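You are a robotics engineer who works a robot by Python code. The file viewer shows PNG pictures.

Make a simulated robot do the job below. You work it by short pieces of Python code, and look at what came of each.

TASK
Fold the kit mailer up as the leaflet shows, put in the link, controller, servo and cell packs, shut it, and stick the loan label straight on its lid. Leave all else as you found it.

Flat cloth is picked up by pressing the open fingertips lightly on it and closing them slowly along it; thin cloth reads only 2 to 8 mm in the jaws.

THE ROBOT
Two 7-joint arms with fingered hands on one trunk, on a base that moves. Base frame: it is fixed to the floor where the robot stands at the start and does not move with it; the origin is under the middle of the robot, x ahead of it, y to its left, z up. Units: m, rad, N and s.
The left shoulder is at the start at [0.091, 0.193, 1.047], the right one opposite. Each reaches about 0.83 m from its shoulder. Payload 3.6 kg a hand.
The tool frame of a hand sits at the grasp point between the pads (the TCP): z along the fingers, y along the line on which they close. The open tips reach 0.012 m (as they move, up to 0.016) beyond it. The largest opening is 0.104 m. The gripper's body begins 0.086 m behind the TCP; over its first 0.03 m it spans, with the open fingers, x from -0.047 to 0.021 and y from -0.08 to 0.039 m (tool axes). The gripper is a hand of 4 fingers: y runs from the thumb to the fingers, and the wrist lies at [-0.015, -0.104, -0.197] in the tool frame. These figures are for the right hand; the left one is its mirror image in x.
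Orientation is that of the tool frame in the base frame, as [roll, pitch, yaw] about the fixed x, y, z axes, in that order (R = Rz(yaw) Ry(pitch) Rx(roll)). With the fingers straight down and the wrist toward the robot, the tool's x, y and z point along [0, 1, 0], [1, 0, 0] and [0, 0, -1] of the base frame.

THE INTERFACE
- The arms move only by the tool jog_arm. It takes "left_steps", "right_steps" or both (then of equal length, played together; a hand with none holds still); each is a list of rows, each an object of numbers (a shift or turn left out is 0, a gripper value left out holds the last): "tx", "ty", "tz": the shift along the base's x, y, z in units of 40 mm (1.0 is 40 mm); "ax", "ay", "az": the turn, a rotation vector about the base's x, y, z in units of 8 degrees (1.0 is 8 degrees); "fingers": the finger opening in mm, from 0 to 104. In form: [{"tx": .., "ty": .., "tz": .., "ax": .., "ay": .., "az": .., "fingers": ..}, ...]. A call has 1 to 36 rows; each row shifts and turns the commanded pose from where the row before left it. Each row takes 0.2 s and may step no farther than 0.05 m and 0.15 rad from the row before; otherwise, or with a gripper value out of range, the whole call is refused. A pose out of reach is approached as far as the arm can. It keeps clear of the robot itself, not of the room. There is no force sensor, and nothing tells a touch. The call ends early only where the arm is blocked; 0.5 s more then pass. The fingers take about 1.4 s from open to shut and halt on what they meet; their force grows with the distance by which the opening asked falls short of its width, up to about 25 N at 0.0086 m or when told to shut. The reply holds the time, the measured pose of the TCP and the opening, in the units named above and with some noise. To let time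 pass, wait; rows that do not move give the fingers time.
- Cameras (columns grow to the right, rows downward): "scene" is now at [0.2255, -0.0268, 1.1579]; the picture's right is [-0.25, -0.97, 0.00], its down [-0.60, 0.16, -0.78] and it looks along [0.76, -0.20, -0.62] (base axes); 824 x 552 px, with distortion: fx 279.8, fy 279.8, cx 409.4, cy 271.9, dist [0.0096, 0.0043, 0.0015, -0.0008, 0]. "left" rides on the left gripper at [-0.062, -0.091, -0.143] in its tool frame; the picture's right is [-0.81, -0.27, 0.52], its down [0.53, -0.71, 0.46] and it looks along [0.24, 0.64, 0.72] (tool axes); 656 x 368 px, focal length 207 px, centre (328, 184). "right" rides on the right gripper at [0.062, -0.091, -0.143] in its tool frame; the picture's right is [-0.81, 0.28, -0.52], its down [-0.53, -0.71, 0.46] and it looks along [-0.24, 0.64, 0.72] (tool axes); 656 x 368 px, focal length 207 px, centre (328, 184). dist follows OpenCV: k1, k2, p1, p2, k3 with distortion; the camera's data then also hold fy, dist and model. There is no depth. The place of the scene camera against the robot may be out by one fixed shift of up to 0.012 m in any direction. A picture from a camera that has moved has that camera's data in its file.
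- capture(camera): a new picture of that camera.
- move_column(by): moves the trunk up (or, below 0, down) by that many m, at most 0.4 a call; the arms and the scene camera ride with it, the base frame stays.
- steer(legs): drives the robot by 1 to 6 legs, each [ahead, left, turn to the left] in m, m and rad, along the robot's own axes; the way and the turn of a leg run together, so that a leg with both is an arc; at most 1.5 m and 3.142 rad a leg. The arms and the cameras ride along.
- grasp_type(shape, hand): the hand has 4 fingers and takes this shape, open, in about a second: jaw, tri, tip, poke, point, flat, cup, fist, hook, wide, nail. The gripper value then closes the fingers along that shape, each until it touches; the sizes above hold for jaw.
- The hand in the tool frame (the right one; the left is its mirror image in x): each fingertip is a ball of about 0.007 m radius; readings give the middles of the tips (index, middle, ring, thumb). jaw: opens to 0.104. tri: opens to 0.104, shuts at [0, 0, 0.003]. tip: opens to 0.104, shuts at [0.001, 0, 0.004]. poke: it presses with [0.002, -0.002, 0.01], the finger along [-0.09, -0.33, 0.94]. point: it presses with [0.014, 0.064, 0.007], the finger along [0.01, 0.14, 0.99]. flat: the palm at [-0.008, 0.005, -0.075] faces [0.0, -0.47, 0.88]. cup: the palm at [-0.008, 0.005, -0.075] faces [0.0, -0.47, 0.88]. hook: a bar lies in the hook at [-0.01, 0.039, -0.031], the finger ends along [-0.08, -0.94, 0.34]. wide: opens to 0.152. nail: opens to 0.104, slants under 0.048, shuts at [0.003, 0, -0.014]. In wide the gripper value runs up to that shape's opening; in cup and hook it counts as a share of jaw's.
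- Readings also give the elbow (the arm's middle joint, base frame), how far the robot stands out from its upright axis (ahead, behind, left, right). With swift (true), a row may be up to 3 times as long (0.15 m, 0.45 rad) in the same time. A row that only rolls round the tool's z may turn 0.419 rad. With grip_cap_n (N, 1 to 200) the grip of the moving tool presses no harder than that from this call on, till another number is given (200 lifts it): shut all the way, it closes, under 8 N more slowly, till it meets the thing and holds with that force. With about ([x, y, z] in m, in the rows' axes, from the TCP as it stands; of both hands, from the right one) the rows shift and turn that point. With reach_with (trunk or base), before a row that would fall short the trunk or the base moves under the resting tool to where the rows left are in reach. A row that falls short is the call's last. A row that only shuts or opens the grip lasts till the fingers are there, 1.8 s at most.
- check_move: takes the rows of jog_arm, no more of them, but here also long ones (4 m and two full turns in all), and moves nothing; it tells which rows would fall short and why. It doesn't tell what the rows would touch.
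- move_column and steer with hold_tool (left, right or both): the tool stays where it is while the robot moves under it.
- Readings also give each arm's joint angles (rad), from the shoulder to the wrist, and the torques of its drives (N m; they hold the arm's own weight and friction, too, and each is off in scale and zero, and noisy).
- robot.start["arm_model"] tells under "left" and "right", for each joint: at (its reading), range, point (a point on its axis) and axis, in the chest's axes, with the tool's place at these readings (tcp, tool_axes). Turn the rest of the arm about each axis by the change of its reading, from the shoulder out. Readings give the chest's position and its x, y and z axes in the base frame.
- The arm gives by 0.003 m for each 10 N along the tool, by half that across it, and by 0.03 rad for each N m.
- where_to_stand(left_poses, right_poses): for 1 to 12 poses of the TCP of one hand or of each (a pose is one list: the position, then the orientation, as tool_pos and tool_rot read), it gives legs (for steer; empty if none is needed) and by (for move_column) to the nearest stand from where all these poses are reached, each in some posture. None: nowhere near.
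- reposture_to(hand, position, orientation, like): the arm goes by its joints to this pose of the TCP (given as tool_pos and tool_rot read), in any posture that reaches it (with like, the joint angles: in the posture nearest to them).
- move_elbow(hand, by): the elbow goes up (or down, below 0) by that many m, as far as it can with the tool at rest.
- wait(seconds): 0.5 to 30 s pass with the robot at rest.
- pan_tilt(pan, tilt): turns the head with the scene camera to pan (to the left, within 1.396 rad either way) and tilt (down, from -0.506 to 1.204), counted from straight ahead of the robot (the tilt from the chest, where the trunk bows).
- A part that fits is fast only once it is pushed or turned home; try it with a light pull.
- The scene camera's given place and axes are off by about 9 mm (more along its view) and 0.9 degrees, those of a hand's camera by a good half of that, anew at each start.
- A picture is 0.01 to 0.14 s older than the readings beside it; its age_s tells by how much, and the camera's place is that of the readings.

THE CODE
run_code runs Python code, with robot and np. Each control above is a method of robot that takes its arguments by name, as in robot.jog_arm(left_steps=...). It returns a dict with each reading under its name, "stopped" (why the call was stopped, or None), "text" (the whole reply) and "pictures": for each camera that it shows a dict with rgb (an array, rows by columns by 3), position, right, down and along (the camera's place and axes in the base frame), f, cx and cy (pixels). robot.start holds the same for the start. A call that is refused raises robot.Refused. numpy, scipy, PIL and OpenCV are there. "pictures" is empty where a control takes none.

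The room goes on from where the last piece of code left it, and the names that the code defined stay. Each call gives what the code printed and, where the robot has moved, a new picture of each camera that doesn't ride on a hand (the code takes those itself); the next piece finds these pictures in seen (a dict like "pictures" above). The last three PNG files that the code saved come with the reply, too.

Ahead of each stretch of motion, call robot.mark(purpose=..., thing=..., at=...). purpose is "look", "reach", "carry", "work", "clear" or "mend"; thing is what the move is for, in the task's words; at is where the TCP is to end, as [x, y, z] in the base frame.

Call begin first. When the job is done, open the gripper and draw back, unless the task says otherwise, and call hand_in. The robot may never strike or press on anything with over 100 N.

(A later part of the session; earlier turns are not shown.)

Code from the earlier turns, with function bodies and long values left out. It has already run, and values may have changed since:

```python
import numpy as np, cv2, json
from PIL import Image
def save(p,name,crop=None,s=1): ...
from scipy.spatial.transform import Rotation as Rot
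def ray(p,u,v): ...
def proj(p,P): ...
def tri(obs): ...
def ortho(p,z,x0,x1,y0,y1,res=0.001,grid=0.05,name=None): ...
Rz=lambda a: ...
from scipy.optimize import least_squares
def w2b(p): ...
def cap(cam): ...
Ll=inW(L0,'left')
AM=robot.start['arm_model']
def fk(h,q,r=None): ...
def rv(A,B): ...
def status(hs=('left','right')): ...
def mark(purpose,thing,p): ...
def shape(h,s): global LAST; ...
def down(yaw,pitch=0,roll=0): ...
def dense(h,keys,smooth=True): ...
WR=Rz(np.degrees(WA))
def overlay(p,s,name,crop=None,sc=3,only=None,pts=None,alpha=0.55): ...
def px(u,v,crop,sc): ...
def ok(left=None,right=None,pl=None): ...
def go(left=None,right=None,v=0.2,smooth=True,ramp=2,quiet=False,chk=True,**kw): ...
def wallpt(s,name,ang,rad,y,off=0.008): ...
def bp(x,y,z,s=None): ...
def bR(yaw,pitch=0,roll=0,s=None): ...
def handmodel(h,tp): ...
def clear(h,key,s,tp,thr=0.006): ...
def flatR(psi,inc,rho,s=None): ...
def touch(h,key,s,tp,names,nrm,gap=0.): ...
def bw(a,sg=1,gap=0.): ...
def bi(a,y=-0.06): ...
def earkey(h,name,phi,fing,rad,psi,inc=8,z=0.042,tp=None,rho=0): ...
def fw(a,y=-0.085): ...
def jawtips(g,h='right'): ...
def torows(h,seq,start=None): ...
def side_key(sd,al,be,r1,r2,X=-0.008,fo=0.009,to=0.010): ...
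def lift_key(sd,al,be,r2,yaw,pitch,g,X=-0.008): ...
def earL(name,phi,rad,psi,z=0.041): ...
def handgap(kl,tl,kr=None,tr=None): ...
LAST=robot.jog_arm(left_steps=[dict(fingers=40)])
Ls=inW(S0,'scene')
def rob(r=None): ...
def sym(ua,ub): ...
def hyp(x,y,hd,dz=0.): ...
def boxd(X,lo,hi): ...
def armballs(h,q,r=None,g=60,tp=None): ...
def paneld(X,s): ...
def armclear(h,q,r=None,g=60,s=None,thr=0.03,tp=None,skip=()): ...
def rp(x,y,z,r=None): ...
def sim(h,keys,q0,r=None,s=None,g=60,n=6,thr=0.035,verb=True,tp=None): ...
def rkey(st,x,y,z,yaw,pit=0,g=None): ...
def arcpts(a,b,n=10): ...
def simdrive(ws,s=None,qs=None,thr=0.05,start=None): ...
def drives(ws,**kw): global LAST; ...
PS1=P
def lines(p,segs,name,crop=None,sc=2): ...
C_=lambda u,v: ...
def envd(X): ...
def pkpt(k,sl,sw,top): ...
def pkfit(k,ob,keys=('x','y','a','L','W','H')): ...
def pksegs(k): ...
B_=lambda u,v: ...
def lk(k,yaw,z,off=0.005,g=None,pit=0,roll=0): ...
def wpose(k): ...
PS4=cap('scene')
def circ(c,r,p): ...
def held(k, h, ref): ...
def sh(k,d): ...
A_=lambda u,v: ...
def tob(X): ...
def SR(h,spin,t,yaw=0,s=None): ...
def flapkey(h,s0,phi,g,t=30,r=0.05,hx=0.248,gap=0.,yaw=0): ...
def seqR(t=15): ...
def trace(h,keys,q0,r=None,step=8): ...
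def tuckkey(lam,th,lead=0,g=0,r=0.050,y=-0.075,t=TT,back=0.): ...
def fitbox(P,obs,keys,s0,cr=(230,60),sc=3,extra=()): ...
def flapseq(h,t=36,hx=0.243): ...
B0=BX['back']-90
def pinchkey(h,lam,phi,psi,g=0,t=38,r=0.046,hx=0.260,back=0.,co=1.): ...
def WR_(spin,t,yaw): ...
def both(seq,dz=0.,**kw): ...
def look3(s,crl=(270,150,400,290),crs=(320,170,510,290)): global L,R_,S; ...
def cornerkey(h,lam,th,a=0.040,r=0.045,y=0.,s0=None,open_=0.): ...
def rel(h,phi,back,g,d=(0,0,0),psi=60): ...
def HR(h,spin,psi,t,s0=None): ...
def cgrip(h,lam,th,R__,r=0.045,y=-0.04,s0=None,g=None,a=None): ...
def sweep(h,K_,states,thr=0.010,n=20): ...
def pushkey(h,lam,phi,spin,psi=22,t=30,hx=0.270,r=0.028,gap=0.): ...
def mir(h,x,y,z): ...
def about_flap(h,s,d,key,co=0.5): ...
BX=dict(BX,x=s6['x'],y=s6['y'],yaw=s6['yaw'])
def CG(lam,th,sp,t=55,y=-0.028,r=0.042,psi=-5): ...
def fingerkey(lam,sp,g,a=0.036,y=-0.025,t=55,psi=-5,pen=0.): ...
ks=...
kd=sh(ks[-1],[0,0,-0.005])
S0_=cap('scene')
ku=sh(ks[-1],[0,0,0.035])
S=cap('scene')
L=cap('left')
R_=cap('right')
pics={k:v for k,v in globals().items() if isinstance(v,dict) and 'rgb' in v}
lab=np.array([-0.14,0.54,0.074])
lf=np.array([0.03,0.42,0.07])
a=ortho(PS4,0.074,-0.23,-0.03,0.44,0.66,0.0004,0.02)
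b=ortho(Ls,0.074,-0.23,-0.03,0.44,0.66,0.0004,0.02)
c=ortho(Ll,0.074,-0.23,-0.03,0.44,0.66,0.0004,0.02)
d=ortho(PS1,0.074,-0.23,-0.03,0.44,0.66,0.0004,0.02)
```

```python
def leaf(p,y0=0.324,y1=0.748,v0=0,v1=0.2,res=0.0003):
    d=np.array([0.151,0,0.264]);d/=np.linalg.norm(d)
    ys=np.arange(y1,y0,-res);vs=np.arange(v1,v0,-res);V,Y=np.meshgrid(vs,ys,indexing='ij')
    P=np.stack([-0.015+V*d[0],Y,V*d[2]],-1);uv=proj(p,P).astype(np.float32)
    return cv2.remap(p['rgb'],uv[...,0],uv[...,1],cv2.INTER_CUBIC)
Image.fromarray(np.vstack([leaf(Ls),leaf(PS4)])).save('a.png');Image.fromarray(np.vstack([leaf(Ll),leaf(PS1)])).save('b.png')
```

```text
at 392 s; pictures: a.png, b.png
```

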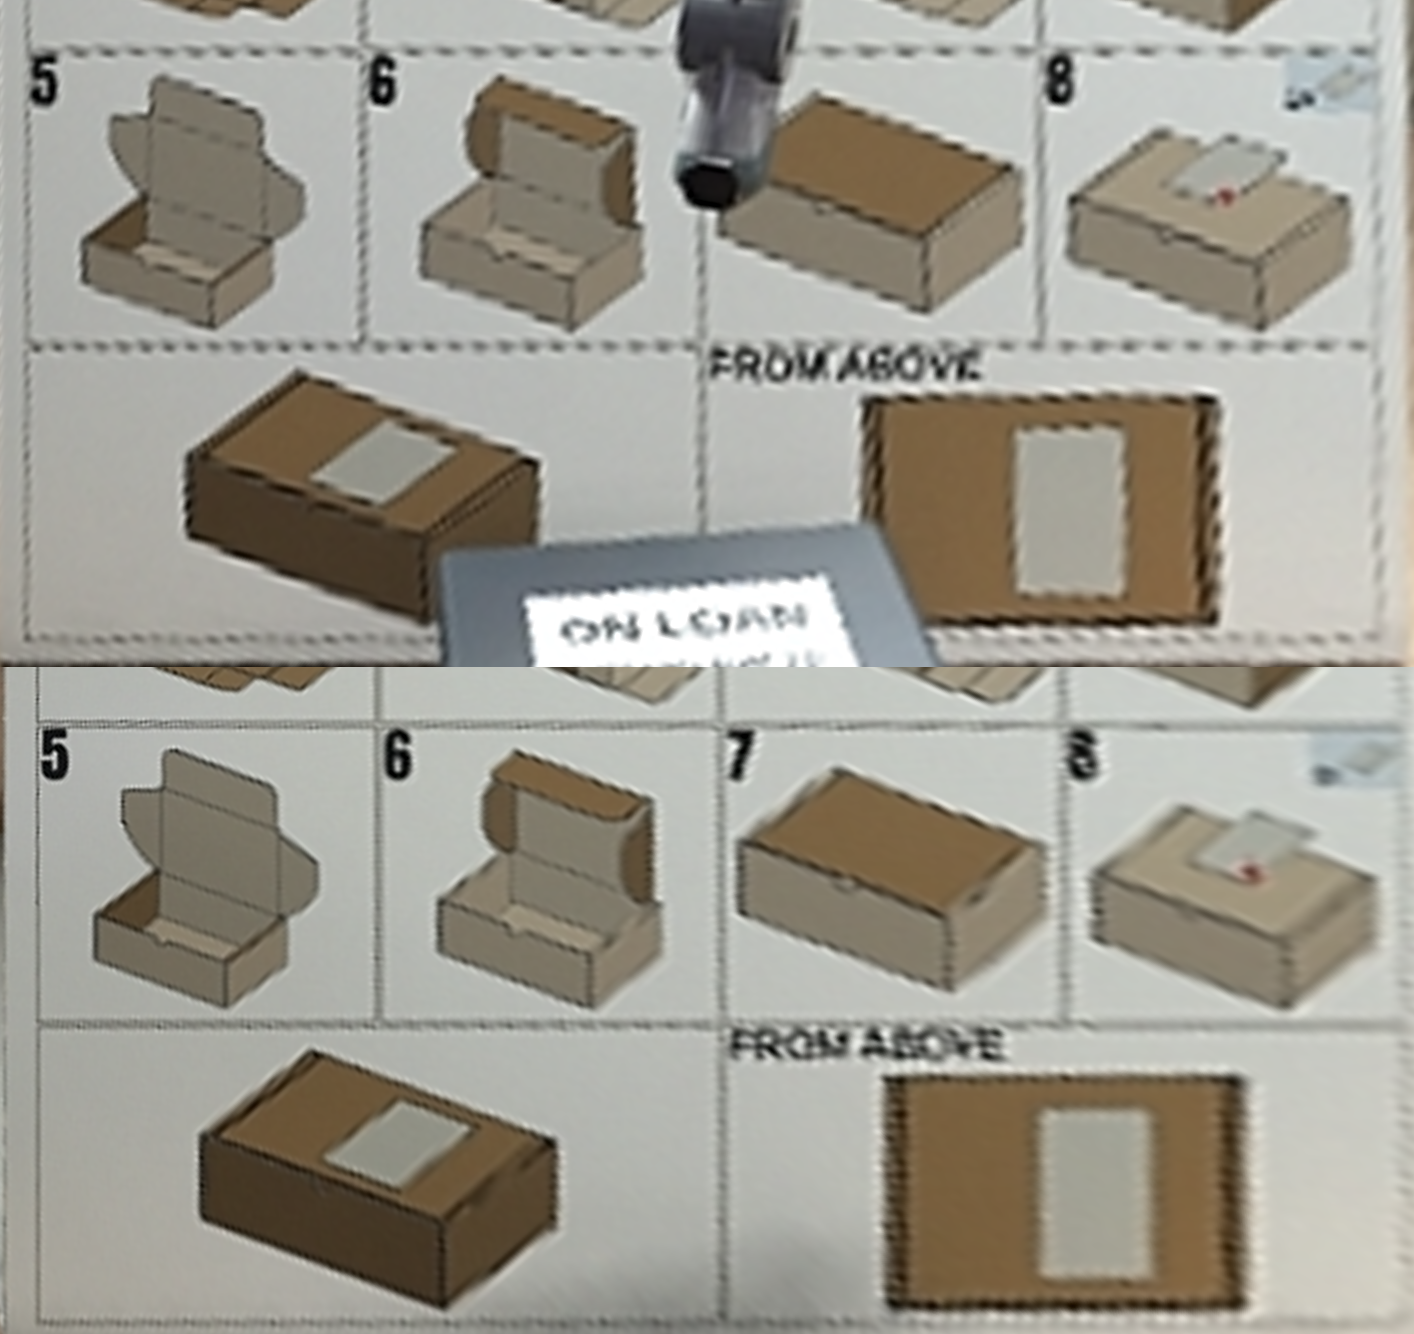

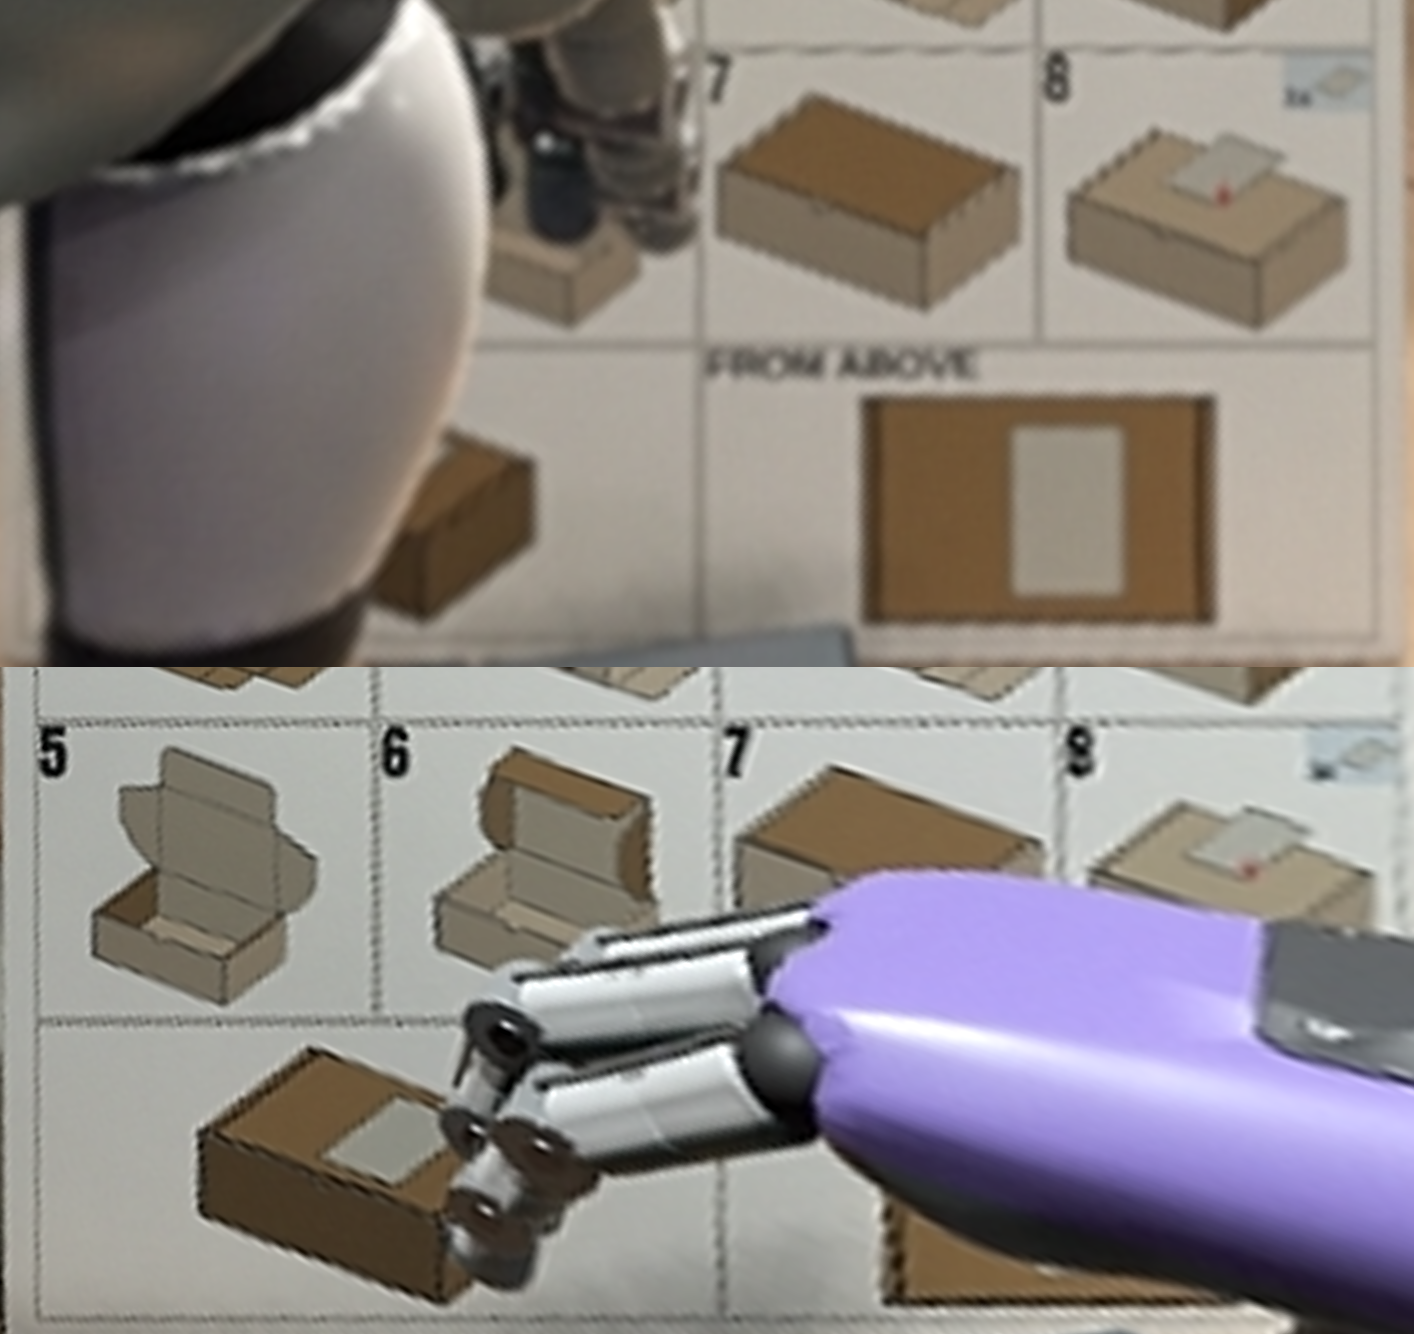

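```python
print([(j['range']) for j in robot.start['arm_model']['left']['joints']] if 'joints' in robot.start['arm_model']['left'] else robot.start['arm_model']['left'])
LY=6.6;LN=np.array([-0.1935,0.5345,0.074]);ux=Rz(LY)@[1,0,0]
def pickkey(back=0.,g=30,dz=0.,pit=90,dy=0.,yaw=None):
    R__=down(LY if yaw is None else yaw,pit);return (LN+ux*(0.012-back)+[0,dy,dz]-R__@[0,0,0.0035],R__,g)
def placekey(sl=20,up=0.,g=0):
    R__=bR(0,90-sl);return (bp(0.059,-0.0195,0.081+up)-R__@[0,0,0.0035+0.104],R__,g)
qL=np.array(LAST['left_joint angles'])
for st in[(-0.62,0.0,0),(-0.66,0.0,0),(-0.62,0.05,0),(-0.64,0.0,13),(-0.62,-0.05,5),(-0.62,0.08,-10)]:
    r_=hyp(*st);print(st)
    p0=fk('left',qL,r_)
    mid=(np.array([-0.16,0.36,0.16]),down(-15,65))
    q=trace('left',[mid,pickkey(0.06,dz=0.01),pickkey()],qL,r_)
    q=trace('left',[pickkey(0.02,dz=0.05,pit=80),(np.array([-0.15,0.2,0.16]),down(8,72)),placekey(up=0.03),placekey()],q,r_)
```

```text
{'at': [2.12476, 0.15376, -0.81734, 1.5324, 0.75346, -2.00486, 0.9067], 'range': [[-1.15192, 2.96706], [-0.40143, 2.56563], [-2.56563, 2.56563], [0.03491, 2.51327], [-2.86234, 2.86234], [-2.00713, 2.00713], [-3.00197, 3.00197]], 'point': [[0.02, 0.1246, 0.0], [0.02, 0.1926, 0.0], [0.0987, 0.2069, 0.0487], [0.2745, 0.2194, 0.1809], [0.2779, 0.1588, 0.2561], [0.2323, 0.019, 0.3854], [0.2848, 0.019, 0.3689]], 'axis': [[0.0, -1.0, 0.0], [-0.526, 0.0, 0.8505], [-0.8404, -0.1532, -0.5198], [0.4728, -0.6761, -0.5651], [0.2324, 0.7143, -0.6602], [-0.2367, -0.6168, -0.7507], [-0.9536, -0.0003, 0.301]], 'slides': [False, False, False, False, False, False, False], 'tcp': [0.4319, 0.004, 0.2854], 'tool_axes': [[-0.0005, 1.0, -0.0004], [0.8143, 0.0006, 0.5805], [0.5805, 0.0, -0.8143]]}
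(-0.62, 0.0, 0)
err 0.008 maxstep 0.51 min|q6| 0.43 elbow-table 0.249 qmin [ 1.1  1.2 -2.6  1.6 -1.6 -1.8  2.4] qmax [ 2.1  2.  -1.2  2.3  0.1 -0.4  3. ] end [ 2.1  1.6 -2.6  1.6 -1.5 -1.7  3. ]
err 0.023 maxstep 0.60 min|q6| 1.26 elbow-table 0.075 qmin [ 1.7 -0.2 -2.6  1.3 -1.6 -2.   1.5] qmax [ 2.4  1.9 -1.6  2.5 -0.6 -1.3  3. ] end [ 1.8 -0.2 -1.7  1.3 -0.7 -1.8  1.6]
(-0.66, 0.0, 0)
err 0.007 maxstep 2.28 min|q6| 0.41 elbow-table 0.277 qmin [ 0.   1.2 -2.6  1.6 -1.6 -1.7  2.4] qmax [ 2.2  1.9 -0.3  2.3  0.1 -0.4  3. ] end [ 0.   1.5 -0.3  1.6 -1.6 -1.5  3. ]
err 0.006 maxstep 1.95 min|q6| 1.15 elbow-table 0.122 qmin [ 0.  -0.3 -2.5  1.1 -1.6 -2.   1.7] qmax [ 2.4  1.9 -0.3  2.5 -0.4 -1.2  3. ] end [ 1.9 -0.3 -1.8  1.1 -0.4 -1.7  1.8]
(-0.62, 0.05, 0)
err 0.000 maxstep 0.20 min|q6| 0.43 elbow-table 0.245 qmin [ 1.5  1.2 -2.1  1.8 -1.7 -1.8  2.4] qmax [ 1.8  1.9 -1.2  2.4  0.1 -0.4  2.9] end [ 1.5  1.6 -2.   1.8 -1.5 -1.7  2.9]
err 0.021 maxstep 0.76 min|q6| 1.38 elbow-table 0.060 qmin [ 1.5 -0.4 -2.6  1.  -1.5 -2.   1.4] qmax [ 2.3  1.9 -1.6  2.5 -0.7 -1.4  2.9] end [ 1.7 -0.4 -1.6  1.  -0.8 -1.7  1.6]
(-0.64, 0.0, 13)
err 0.001 maxstep 0.44 min|q6| 0.38 elbow-table 0.344 qmin [ 1.2  1.2 -1.8  1.5 -1.7 -1.5  2.4] qmax [ 1.8  1.6 -1.1  2.2  0.1 -0.4  3. ] end [ 1.6  1.3 -1.8  1.5 -1.6 -1.5  3. ]
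err 0.019 maxstep 0.23 min|q6| 1.10 elbow-table 0.095 qmin [ 1.6 -0.4 -1.8  1.1 -1.6 -1.7  1.4] qmax [ 1.8  1.6 -1.6  2.5 -0.7 -1.1  3. ] end [ 1.7 -0.4 -1.6  1.1 -0.8 -1.4  1.6]
(-0.62, -0.05, 5)
err 0.024 maxstep 2.17 min|q6| 0.10 elbow-table 0.283 qmin [ 0.2  1.2 -2.6  1.6 -1.6 -1.7  2.4] qmax [ 3.   1.9 -0.4  2.2  0.1 -0.1  3. ] end [ 0.2  1.5 -0.4  1.6 -1.6 -1.5  3. ]
err 0.021 maxstep 1.99 min|q6| 1.14 elbow-table 0.100 qmin [ 0.2 -0.2 -2.6  1.4 -1.6 -2.   1.7] qmax [ 2.4  1.8 -0.4  2.5 -0.5 -1.1  3. ] end [ 1.9 -0.2 -1.8  1.4 -0.5 -1.8  1.7]
(-0.62, 0.08, -10)
err 0.009 maxstep 1.12 min|q6| 0.02 elbow-table 0.197 qmin [ 1.7  1.2 -2.6  1.9 -2.1 -1.3  1.7] qmax [ 2.8  2.5 -1.3  2.5  0.1  0.   3. ] end [ 2.7  2.4 -2.6  1.9 -2.1 -1.   3. ]
err 0.032 maxstep 0.41 min|q6| 0.76 elbow-table 0.023 qmin [ 1.5 -0.3 -2.6  1.1 -2.1 -2.   1.2] qmax [ 2.7  2.5 -1.4  2.5 -0.9 -0.8  3. ] end [ 1.7 -0.3 -1.4  1.1 -0.9 -1.7  1.5]
at 392 s; pictures: none, as the robot has not moved
```

```python
def ikm(h,p,R,q0,r=None,w=0.25):
    lo,hi=np.array(AM[h]['range']).T
    def f(q):
        P,RR,pts,ax=fk(h,q,r);m=np.minimum(q-lo,hi-q)
        return [*(P-p)*100,*rv(RR,R)*20,*(q-q0)*0.05,*(np.maximum(0,0.45-m)*w)]
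    s=least_squares(f,np.clip(q0,lo+1e-3,hi-1e-3),bounds=(lo,hi),max_nfev=40);P,RR,pts,ax=fk(h,s.x,r)
    return s.x,max(np.linalg.norm(P-p),0.2*np.linalg.norm(rv(RR,R))),np.minimum(s.x-lo,hi-s.x),pts
qp0=np.array([1.4,1.3,-1.6,1.7,-1.6,-1.5,2.8]);qq0=np.array([1.6,-0.1,-1.5,1.3,-0.8,-1.6,1.7])
for st in[(-0.62,0.05,0),(-0.60,0.05,-8),(-0.58,0.05,0),(-0.60,0.0,5),(-0.58,0.03,5),(-0.62,0.12,0),(-0.62,0.25,0),(-0.64,0.25,10),(-0.58,-0.15,8),(-0.556,-0.272,13.6)]:
    r_=hyp(*st);k=pickkey();a=ikm('left',k[0],k[1],qp0,r_);k=placekey();b=ikm('left',k[0],k[1],qq0,r_)
    print(st,'pick e%.3f'%a[1],a[0].round(1),'m%.2f j%d'%(a[2].min(),a[2].argmin()+1),a[3][3].round(2),'| place e%.3f'%b[1],b[0].round(1),'m%.2f j%d'%(b[2].min(),b[2].argmin()+1),b[3][3].round(2))
def pose(k): return [*w2b(k[0]),*Rot.from_matrix(WR@k[1]).as_euler('xyz')]
print(robot.where_to_stand(left_poses=[pose(pickkey()),pose(pickkey(0.05)),pose(placekey())])['text'][:400])
```

```text
(-0.62, 0.05, 0) pick e0.000 [ 1.3  1.6 -1.8  1.8 -1.5 -1.8  2.9] m0.11 j7 [-0.52  0.55  0.23] | place e0.002 [ 1.7 -0.4 -1.6  1.  -0.8 -1.7  1.6] m0.00 j2 [-0.28  0.09  0.12]
(-0.6, 0.05, -8) pick e0.000 [ 1.5  1.7 -2.2  1.8 -1.5 -1.9  3. ] m0.04 j7 [-0.47  0.54  0.25] | place e0.000 [ 1.5 -0.2 -1.3  1.3 -1.1 -1.7  1.4] m0.17 j2 [-0.26  0.09  0.07]
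(-0.58, 0.05, 0) pick e0.000 [ 1.6  1.7 -2.1  1.8 -1.6 -1.8  2.9] m0.10 j7 [-0.5   0.55  0.23] | place e0.000 [ 1.5 -0.4 -1.4  1.2 -1.  -1.7  1.4] m0.00 j2 [-0.27  0.09  0.08]
(-0.6, 0.0, 5) pick e0.005 [ 0.8  1.6 -1.2  1.7 -1.6 -1.7  3. ] m0.00 j7 [-0.53  0.51  0.22] | place e0.000 [ 1.6 -0.3 -1.5  1.2 -1.  -1.6  1.5] m0.07 j2 [-0.28  0.09  0.08]
(-0.58, 0.03, 5) pick e0.000 [ 1.3  1.6 -1.8  1.8 -1.6 -1.7  2.9] m0.06 j7 [-0.52  0.54  0.22] | place e0.003 [ 1.6 -0.4 -1.6  1.2 -0.9 -1.7  1.5] m0.00 j2 [-0.26  0.1   0.1 ]
(-0.62, 0.12, 0) pick e0.000 [ 1.2  1.5 -1.7  2.  -1.6 -1.8  2.6] m0.24 j6 [-0.51  0.62  0.21] | place e0.036 [ 1.7 -0.4 -1.6  1.1 -0.7 -1.5  1.6] m0.00 j2 [-0.28  0.16  0.12]
(-0.62, 0.25, 0) pick e0.000 [ 0.8  1.3 -1.3  2.2 -1.7 -1.7  2.2] m0.31 j4 [-0.49  0.73  0.14] | place e0.097 [ 1.8 -0.4 -1.6  1.1 -0.7 -1.2  1.6] m0.00 j2 [-0.28  0.29  0.13]
(-0.64, 0.25, 10) pick e0.000 [ 1.3  1.1 -1.6  2.1 -1.6 -1.6  2.2] m0.41 j4 [-0.52  0.73  0.12] | place e0.139 [ 1.7 -0.4 -1.6  1.2 -0.8 -1.   1.7] m0.00 j2 [-0.31  0.35  0.12]
(-0.58, -0.15, 8) pick e0.063 [-0.   1.4 -0.1  1.4 -1.6 -1.3  3. ] m0.00 j7 [-0.57  0.35  0.19] | place e0.000 [ 1.5  0.1 -1.4  1.8 -1.  -1.6  1.3] m0.42 j6 [-0.28  0.09  0.04]
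(-0.556, -0.272, 13.6) pick e0.107 [ 0.6  1.3 -0.4  1.2 -1.6 -1.   3. ] m0.00 j7 [-0.56  0.23  0.16] | place e0.000 [ 1.6  0.4 -1.5  2.1 -0.9 -1.6  1.5] m0.44 j6 [-0.3   0.09  0.07]
legs: [[0.075, 0.225, 0.0]]
by: 0.0
at 392 s; pictures: scene
```

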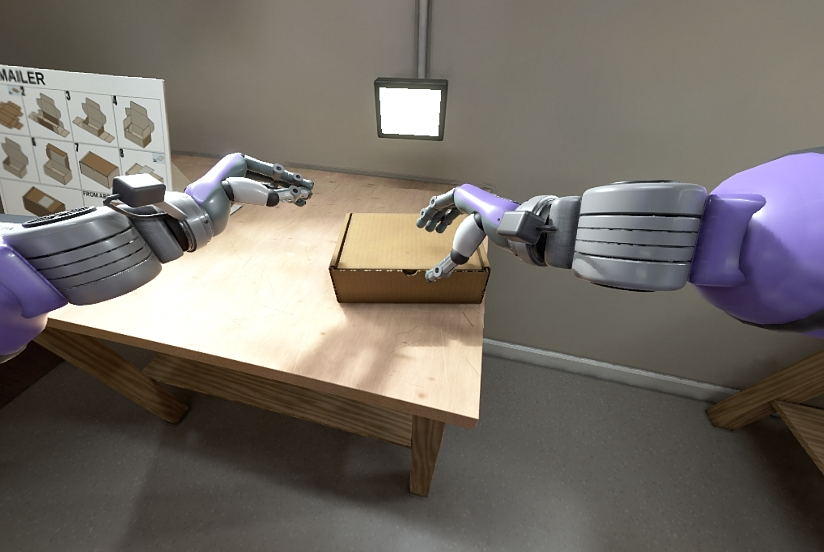

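```python
o,hd=rob();ST0=(o[0],o[1],hd);print(ST0)
ST1=(-0.665,0.17,hd)
SC=dict(BX,lid=90-B0,tuck=90,duL=90,duR=90)
KLt=[rkey(ST0,0.56,0.25,0.18,-7,68,30)]
KRt=[(bp(-0.04,-0.08,0.15),HR('right',22,-15,58),35),(bp(0.0,-0.16,0.16),bR(55,25),0)]
qL1=trace('left',KLt,LAST['left_joint angles']);qR1=trace('right',KRt,LAST['right_joint angles']);sweep('right',KRt,[SC],0.015)
print(ok(left=KLt,right=KRt))
simdrive([ST1],s=SC,qs={'left':qL1,'right':qR1})
r_=hyp(*ST1);KP_=[pickkey(0.075,dz=0.045,pit=80),pickkey(0.05),pickkey()]
q=trace('left',KP_,qL1,r_);sim('left',KP_,qL1,r_,g=30)
for pit in(10,25):
  for yw in(45,60,80):
    print(pit,yw,end=' ');trace('right',[(bp(0.05,-0.02,0.09),bR(yw,pit)),(bp(-0.05,-0.02,0.09),bR(yw,pit))],qR1)
```

```text
(np.float64(-0.5558517248748878), np.float64(-0.27189871267369436), np.float64(13.647854680016211))
err 0.000 maxstep 0.11 min|q6| 0.43 elbow-table 0.276 qmin [ 1.6  1.2 -1.3  2.1 -0.8 -0.9  2. ] qmax [ 1.8  1.5 -1.3  2.4  0.1 -0.4  2.4] end [ 1.6  1.5 -1.3  2.4 -0.8 -0.9  2. ]
err 0.000 maxstep 0.52 min|q6| 0.34 elbow-table 0.399 qmin [ 2.3  0.9 -2.1  1.7  0.6 -0.8 -0.6] qmax [ 2.7  1.1 -1.6  2.3  2.2 -0.3  1.9] end [ 2.3  1.1 -1.6  1.7  2.2 -0.7 -0.6]
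True
(-0.665, 0.17, np.float64(13.647854680016211)) {'r.box.soR': (48, 'T0'), 'r.box.spR': (48, 'T0'), 'r.box.siR': (48, 'T0'), 'r.box.soL': (48, 'T0'), 'r.box.spL': (48, 'T0'), 'r.box.siL': (48, 'T0')}
err 0.000 maxstep 0.25 min|q6| 0.91 elbow-table 0.342 qmin [ 1.3  1.1 -1.6  1.9 -1.6 -1.5  2. ] qmax [ 1.6  1.5 -1.3  2.4 -0.8 -0.9  2.4] end [ 1.4  1.1 -1.6  1.9 -1.6 -1.4  2.4]
[-0.26   0.527  0.12 ] q [ 1.35  1.47 -1.57  2.37 -1.44 -1.32  2.3 ] err 0.000 el [-0.65  0.69  0.2 ] {}
[-0.235  0.53   0.074] q [ 1.3   1.23 -1.59  2.04 -1.63 -1.5   2.41] err 0.000 el [-0.61  0.67  0.14] {'disp:T0': 33}
[-0.185  0.535  0.074] q [ 1.37  1.14 -1.55  1.92 -1.57 -1.41  2.44] err 0.000 el [-0.58  0.67  0.13] {'disp:T0': -16}
10 45 err 0.000 maxstep 0.19 min|q6| 0.54 elbow-table 0.323 qmin [ 2.3  0.5 -2.   1.5  1.3 -0.7 -0.6] qmax [ 2.6  1.1 -1.6  1.9  2.2 -0.5  0.7] end [ 2.6  0.7 -2.   1.9  1.3 -0.6  0.7]
10 60 err 0.000 maxstep 0.20 min|q6| 0.56 elbow-table 0.296 qmin [ 2.3  0.5 -1.9  1.3  1.8 -0.7 -0.6] qmax [ 2.5  1.1 -1.6  1.8  2.2 -0.6  0. ] end [ 2.5  0.7 -1.9  1.8  1.8 -0.6  0. ]
10 80 err 0.000 maxstep 0.26 min|q6| 0.66 elbow-table 0.253 qmin [ 2.2  0.4 -1.7  0.9  2.1 -1.1 -1. ] qmax [ 2.3  1.1 -1.6  1.7  2.3 -0.7 -0.6] end [ 2.3  0.7 -1.7  1.6  2.1 -0.8 -0.7]
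25 45 err 0.000 maxstep 0.30 min|q6| 0.30 elbow-table 0.322 qmin [ 2.2  0.7 -1.9  1.6  0.8 -0.7 -0.6] qmax [ 2.4  1.1 -1.6  2.1  2.2 -0.3  0.9] end [ 2.2  0.9 -1.7  2.1  0.8 -0.6  0.9]
25 60 err 0.000 maxstep 0.27 min|q6| 0.21 elbow-table 0.298 qmin [ 2.2  0.7 -2.   1.4  1.7 -0.7 -0.6] qmax [ 2.5  1.1 -1.6  1.9  2.2 -0.2 -0. ] end [ 2.5  0.8 -2.   1.9  1.7 -0.2 -0. ]
25 80 err 0.000 maxstep 0.24 min|q6| 0.66 elbow-table 0.246 qmin [ 2.1  0.5 -1.6  1.   2.2 -1.  -1.2] qmax [ 2.3  1.1 -1.4  1.7  2.4 -0.7 -0.6] end [ 2.1  0.8 -1.5  1.6  2.3 -0.7 -0.9]
at 392 s; pictures: scene
```

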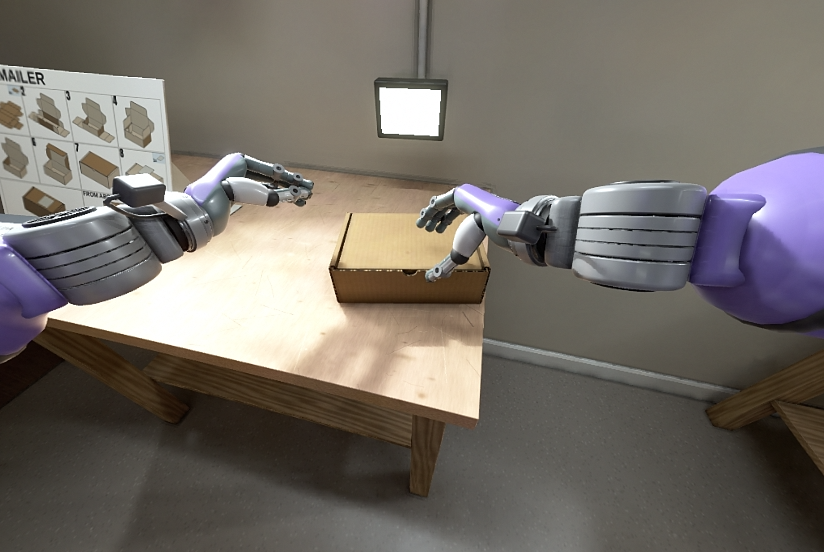

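```python
KRt=[(bp(-0.045,-0.075,0.15),HR('right',18,-14,62),40),(bp(-0.01,-0.16,0.165),bR(35,10),0)]
trace('right',KRt,LAST['right_joint angles'])
mark('reach','loan label',pickkey()[0])
shape('left','tri')
go(left=KLt,right=KRt,v=0.22)
drives([ST1])
S=cap('scene');L=cap('left');print(LAST['left_fingertips']);status()
save(L,'l.png',None,2)
```

```text
err 0.000 maxstep 0.31 min|q6| 0.60 elbow-table 0.397 qmin [ 2.3  0.9 -1.9  1.8  0.6 -0.8  0.3] qmax [ 2.7  1.  -1.8  2.3  1.6 -0.6  1.9] end [ 2.7  1.  -1.9  1.8  1.6 -0.8  0.3]
left tri [[-0.0075, 0.0503, 0.0052], [0.0089, 0.0572, 0.0051], [0.0254, -0.0078, -0.0535], [-0.0002, -0.0561, 0.0018]] 0.0973
t 396.3 rows 11
left W [-0.072   0.1024  0.1792] err mm [-1.4 -0.8 -0.8] rot err [0.1 0.  0.2] grip 0.0284 q [1.566, 1.463, -1.292, 2.368, -0.792, -0.916, 2.039] elbow [-0.53  0.25  0.22]
right W [ 0.0665 -0.2864  0.1645] err mm [-1.2 -0.4 -0.5] rot err [0.  0.2 0.1] grip 0.0002 q [2.615, 0.979, -1.838, 1.803, 1.623, -0.805, 0.271] elbow [-0.18 -0.63  0.32]
t 400.8 stopped None (array([-0.66534261,  0.17679164, -0.8       ]), np.float64(14.220812475147035))
[[-0.0094, 0.0218, 0.0036], [0.009, 0.0221, 0.0041], [0.0251, -0.0072, -0.0563], [-0.0003, -0.0237, 0.0033]]
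left W [-0.1838  0.5545  0.1806] err mm [0. 0. 0.] rot err [0. 0. 0.] grip 0.0284 q [1.566, 1.463, -1.292, 2.368, -0.792, -0.916, 2.039] elbow [-0.64  0.7   0.22]
right W [-0.0442  0.1673  0.1628] err mm [0. 0. 0.] rot err [0. 0. 0.] grip 0.0002 q [2.615, 0.979, -1.838, 1.803, 1.623, -0.806, 0.271] elbow [-0.3  -0.18  0.32]
at 401 s; pictures: scene, l.png
```

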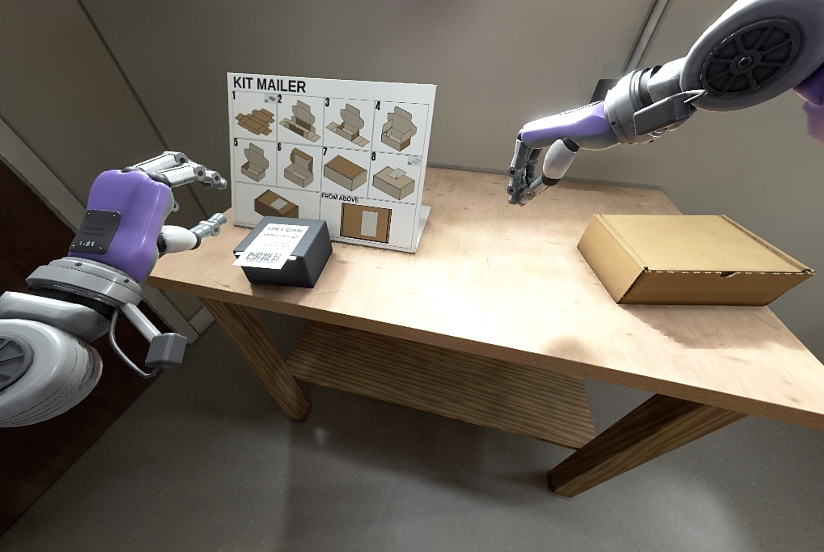

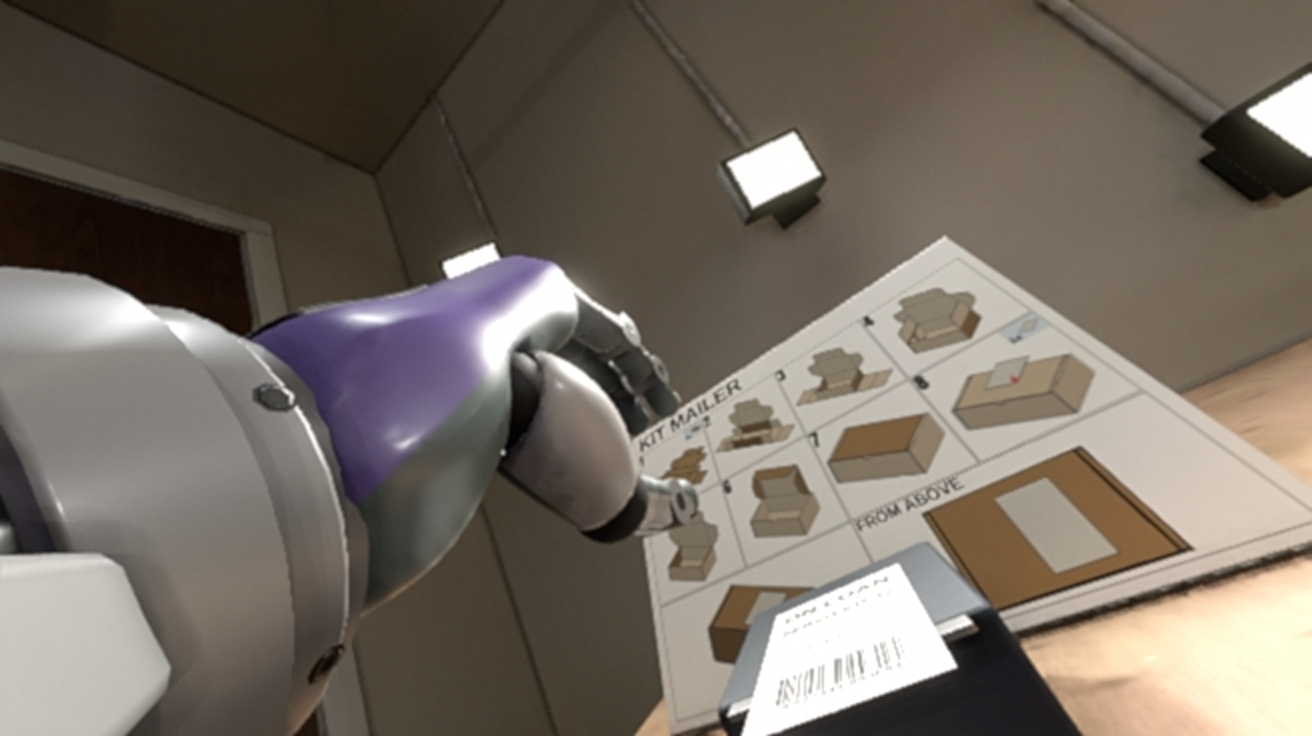

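```python
save(L,'l.png',(350,260,520,368),8);save(S,'s.png',(220,205,340,295),10);save(Ll,'b.png',(335,195,450,330),8)
```

```text
at 401 s; pictures: l.png, s.png, b.png
```

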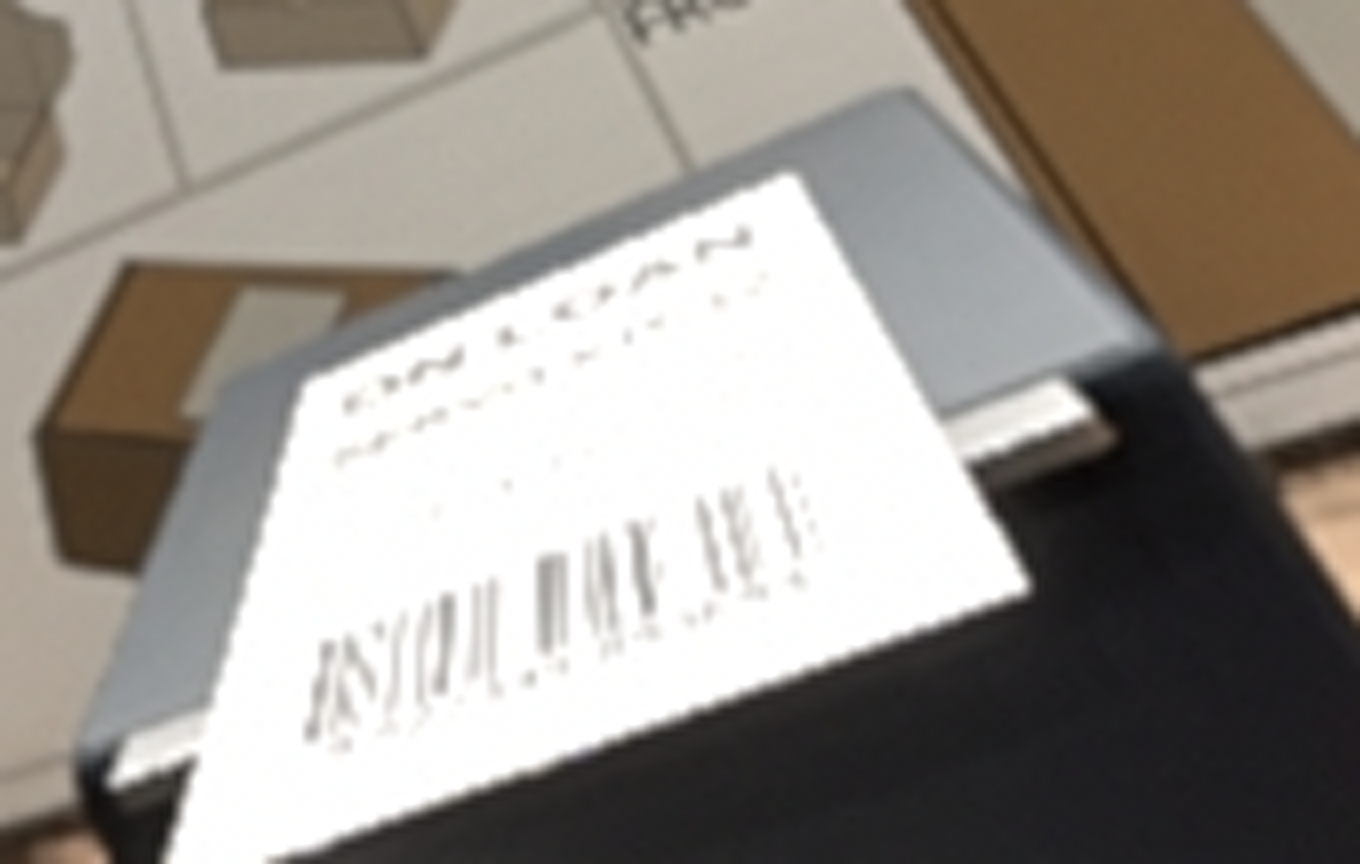

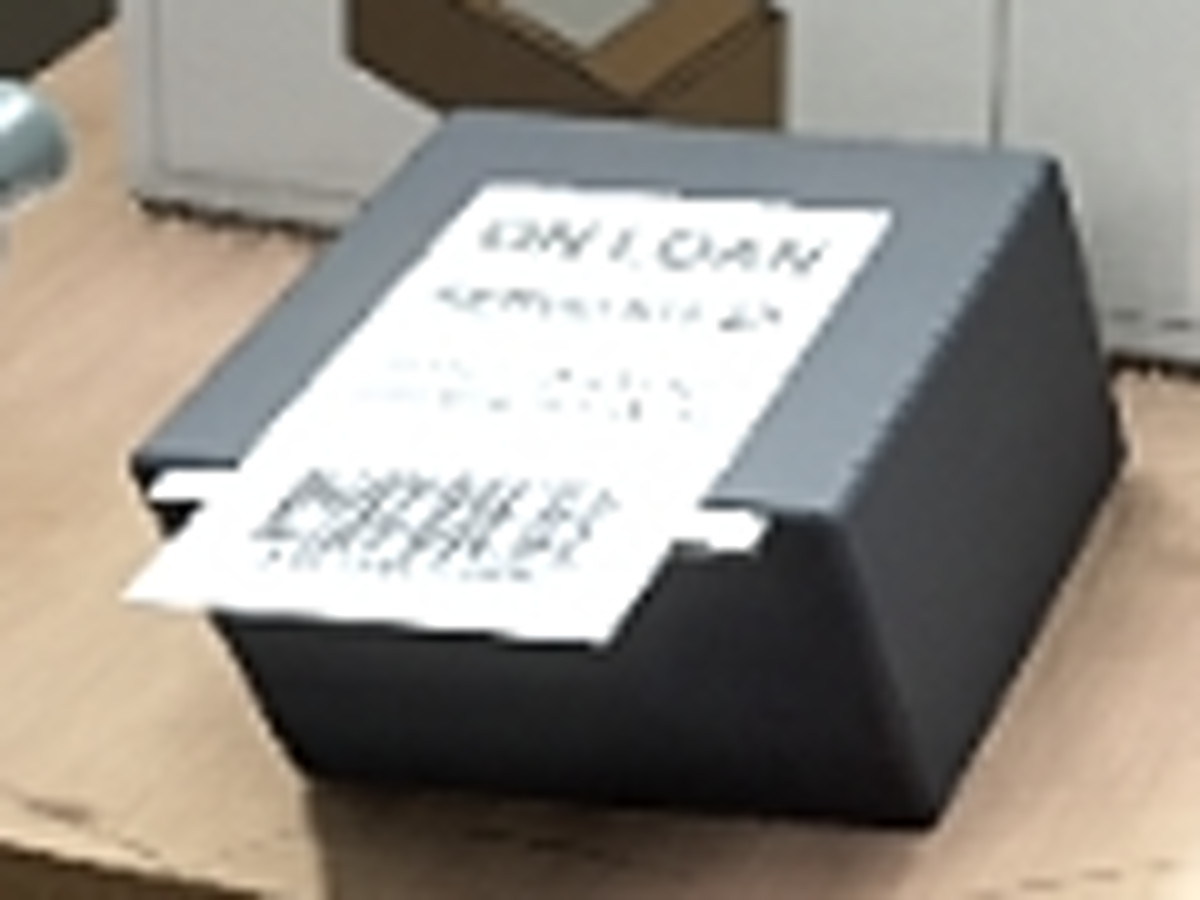

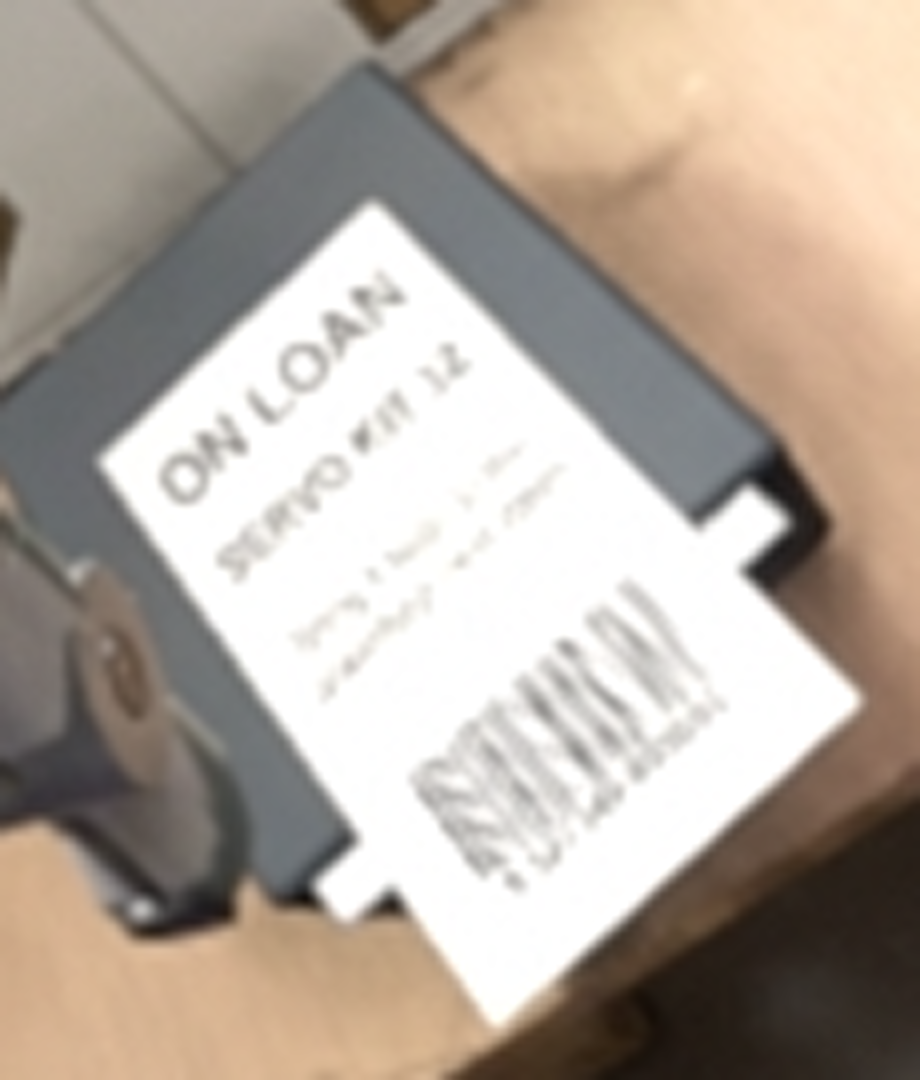

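```python
cL=((350,260),8);cS=((220,205),10);cB=((335,195),8)
D={'FL':((305,383),(487,183),(99,461)),'FR':((793,172),(890,211),(374,199)),'NR':((1030,589),(602,643),(862,703)),'NL':(None,(125,599),(497,1027)),'barR':((1102,425),(755,545),(793,521))}
C={}
for n,(a,b,c) in D.items():
    ob=[(Ll,*px(*c,*cB)),(S,*px(*b,*cS))]
    if a:
        print(n,'L+Ll',tri([(L,*px(*a,*cL)),ob[0]]),'all',tri(ob+[(L,*px(*a,*cL))]))
    else: print(n,tri(ob))
```

```text
FL L+Ll (array([-0.0815,  0.5868,  0.0741]), [0.0, 0.0]) all (array([-0.0822,  0.587 ,  0.0745]), [0.0006, 0.001, 0.0005])
FR L+Ll (array([-0.0718,  0.5102,  0.0735]), [0.0002, 0.0002]) all (array([-0.0735,  0.5108,  0.0748]), [0.0013, 0.0016, 0.001])
NR L+Ll (array([-0.1867,  0.497 ,  0.0737]), [0.0002, 0.0002]) all (array([-0.1876,  0.4974,  0.0745]), [0.0008, 0.0012, 0.0008])
NL (array([-0.1959,  0.5734,  0.0742]), [0.0006, 0.0006])
barR L+Ll (array([-0.1607,  0.4876,  0.0714]), [0.0002, 0.0002]) all (array([-0.1613,  0.488 ,  0.0727]), [0.0008, 0.0012, 0.001])
at 401 s; pictures: none, as the robot has not moved
```

```python
LY=6.65;LN=np.array([-0.1914,0.5352,0.074]);ux=Rz(LY)@[1,0,0]
KP_=[pickkey(0.055,dz=0.05,pit=79),pickkey(0.04,dz=0.004,pit=89),pickkey(0.001)]
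trace('left',KP_,LAST['left_joint angles'])
d=dense('left',KP_,True);print(min(np.linalg.norm(np.maximum(0,np.abs((p_+d['sl'](u_).as_matrix()@[0,-0.024,0.003])-(LN+ux*0.058))-[0.058,0.04,0])) for p_,u_ in zip(d['p'],d['u'])))
mark('reach','loan label',KP_[-1][0])
go(left=KP_,v=0.14,ramp=3)
S=cap('scene');L=cap('left');print(LAST['left_fingertips'])
save(L,'l.png',(220,110,500,330),5);save(S,'s.png',(180,205,340,325),8)
```

```text
err 0.000 maxstep 0.21 min|q6| 0.92 elbow-table 0.341 qmin [ 1.3  1.1 -1.5  1.9 -1.6 -1.4  2. ] qmax [ 1.6  1.5 -1.3  2.4 -0.8 -0.9  2.4] end [ 1.3  1.1 -1.5  1.9 -1.6 -1.4  2.4]
0.02375074145434226
t 403.2 rows 10
left W [-0.1839  0.5362  0.0726] err mm [ 0.   0.1 -1.4] rot err [-0.   0.   0.2] grip 0.0284 q [1.309, 1.108, -1.482, 1.913, -1.58, -1.388, 2.416] elbow [-0.58  0.67  0.12]
[[-0.0094, 0.0218, 0.0036], [0.009, 0.0221, 0.0041], [0.0251, -0.0069, -0.0553], [-0.0003, -0.0237, 0.0033]]
at 403 s; pictures: scene, l.png, s.png
```

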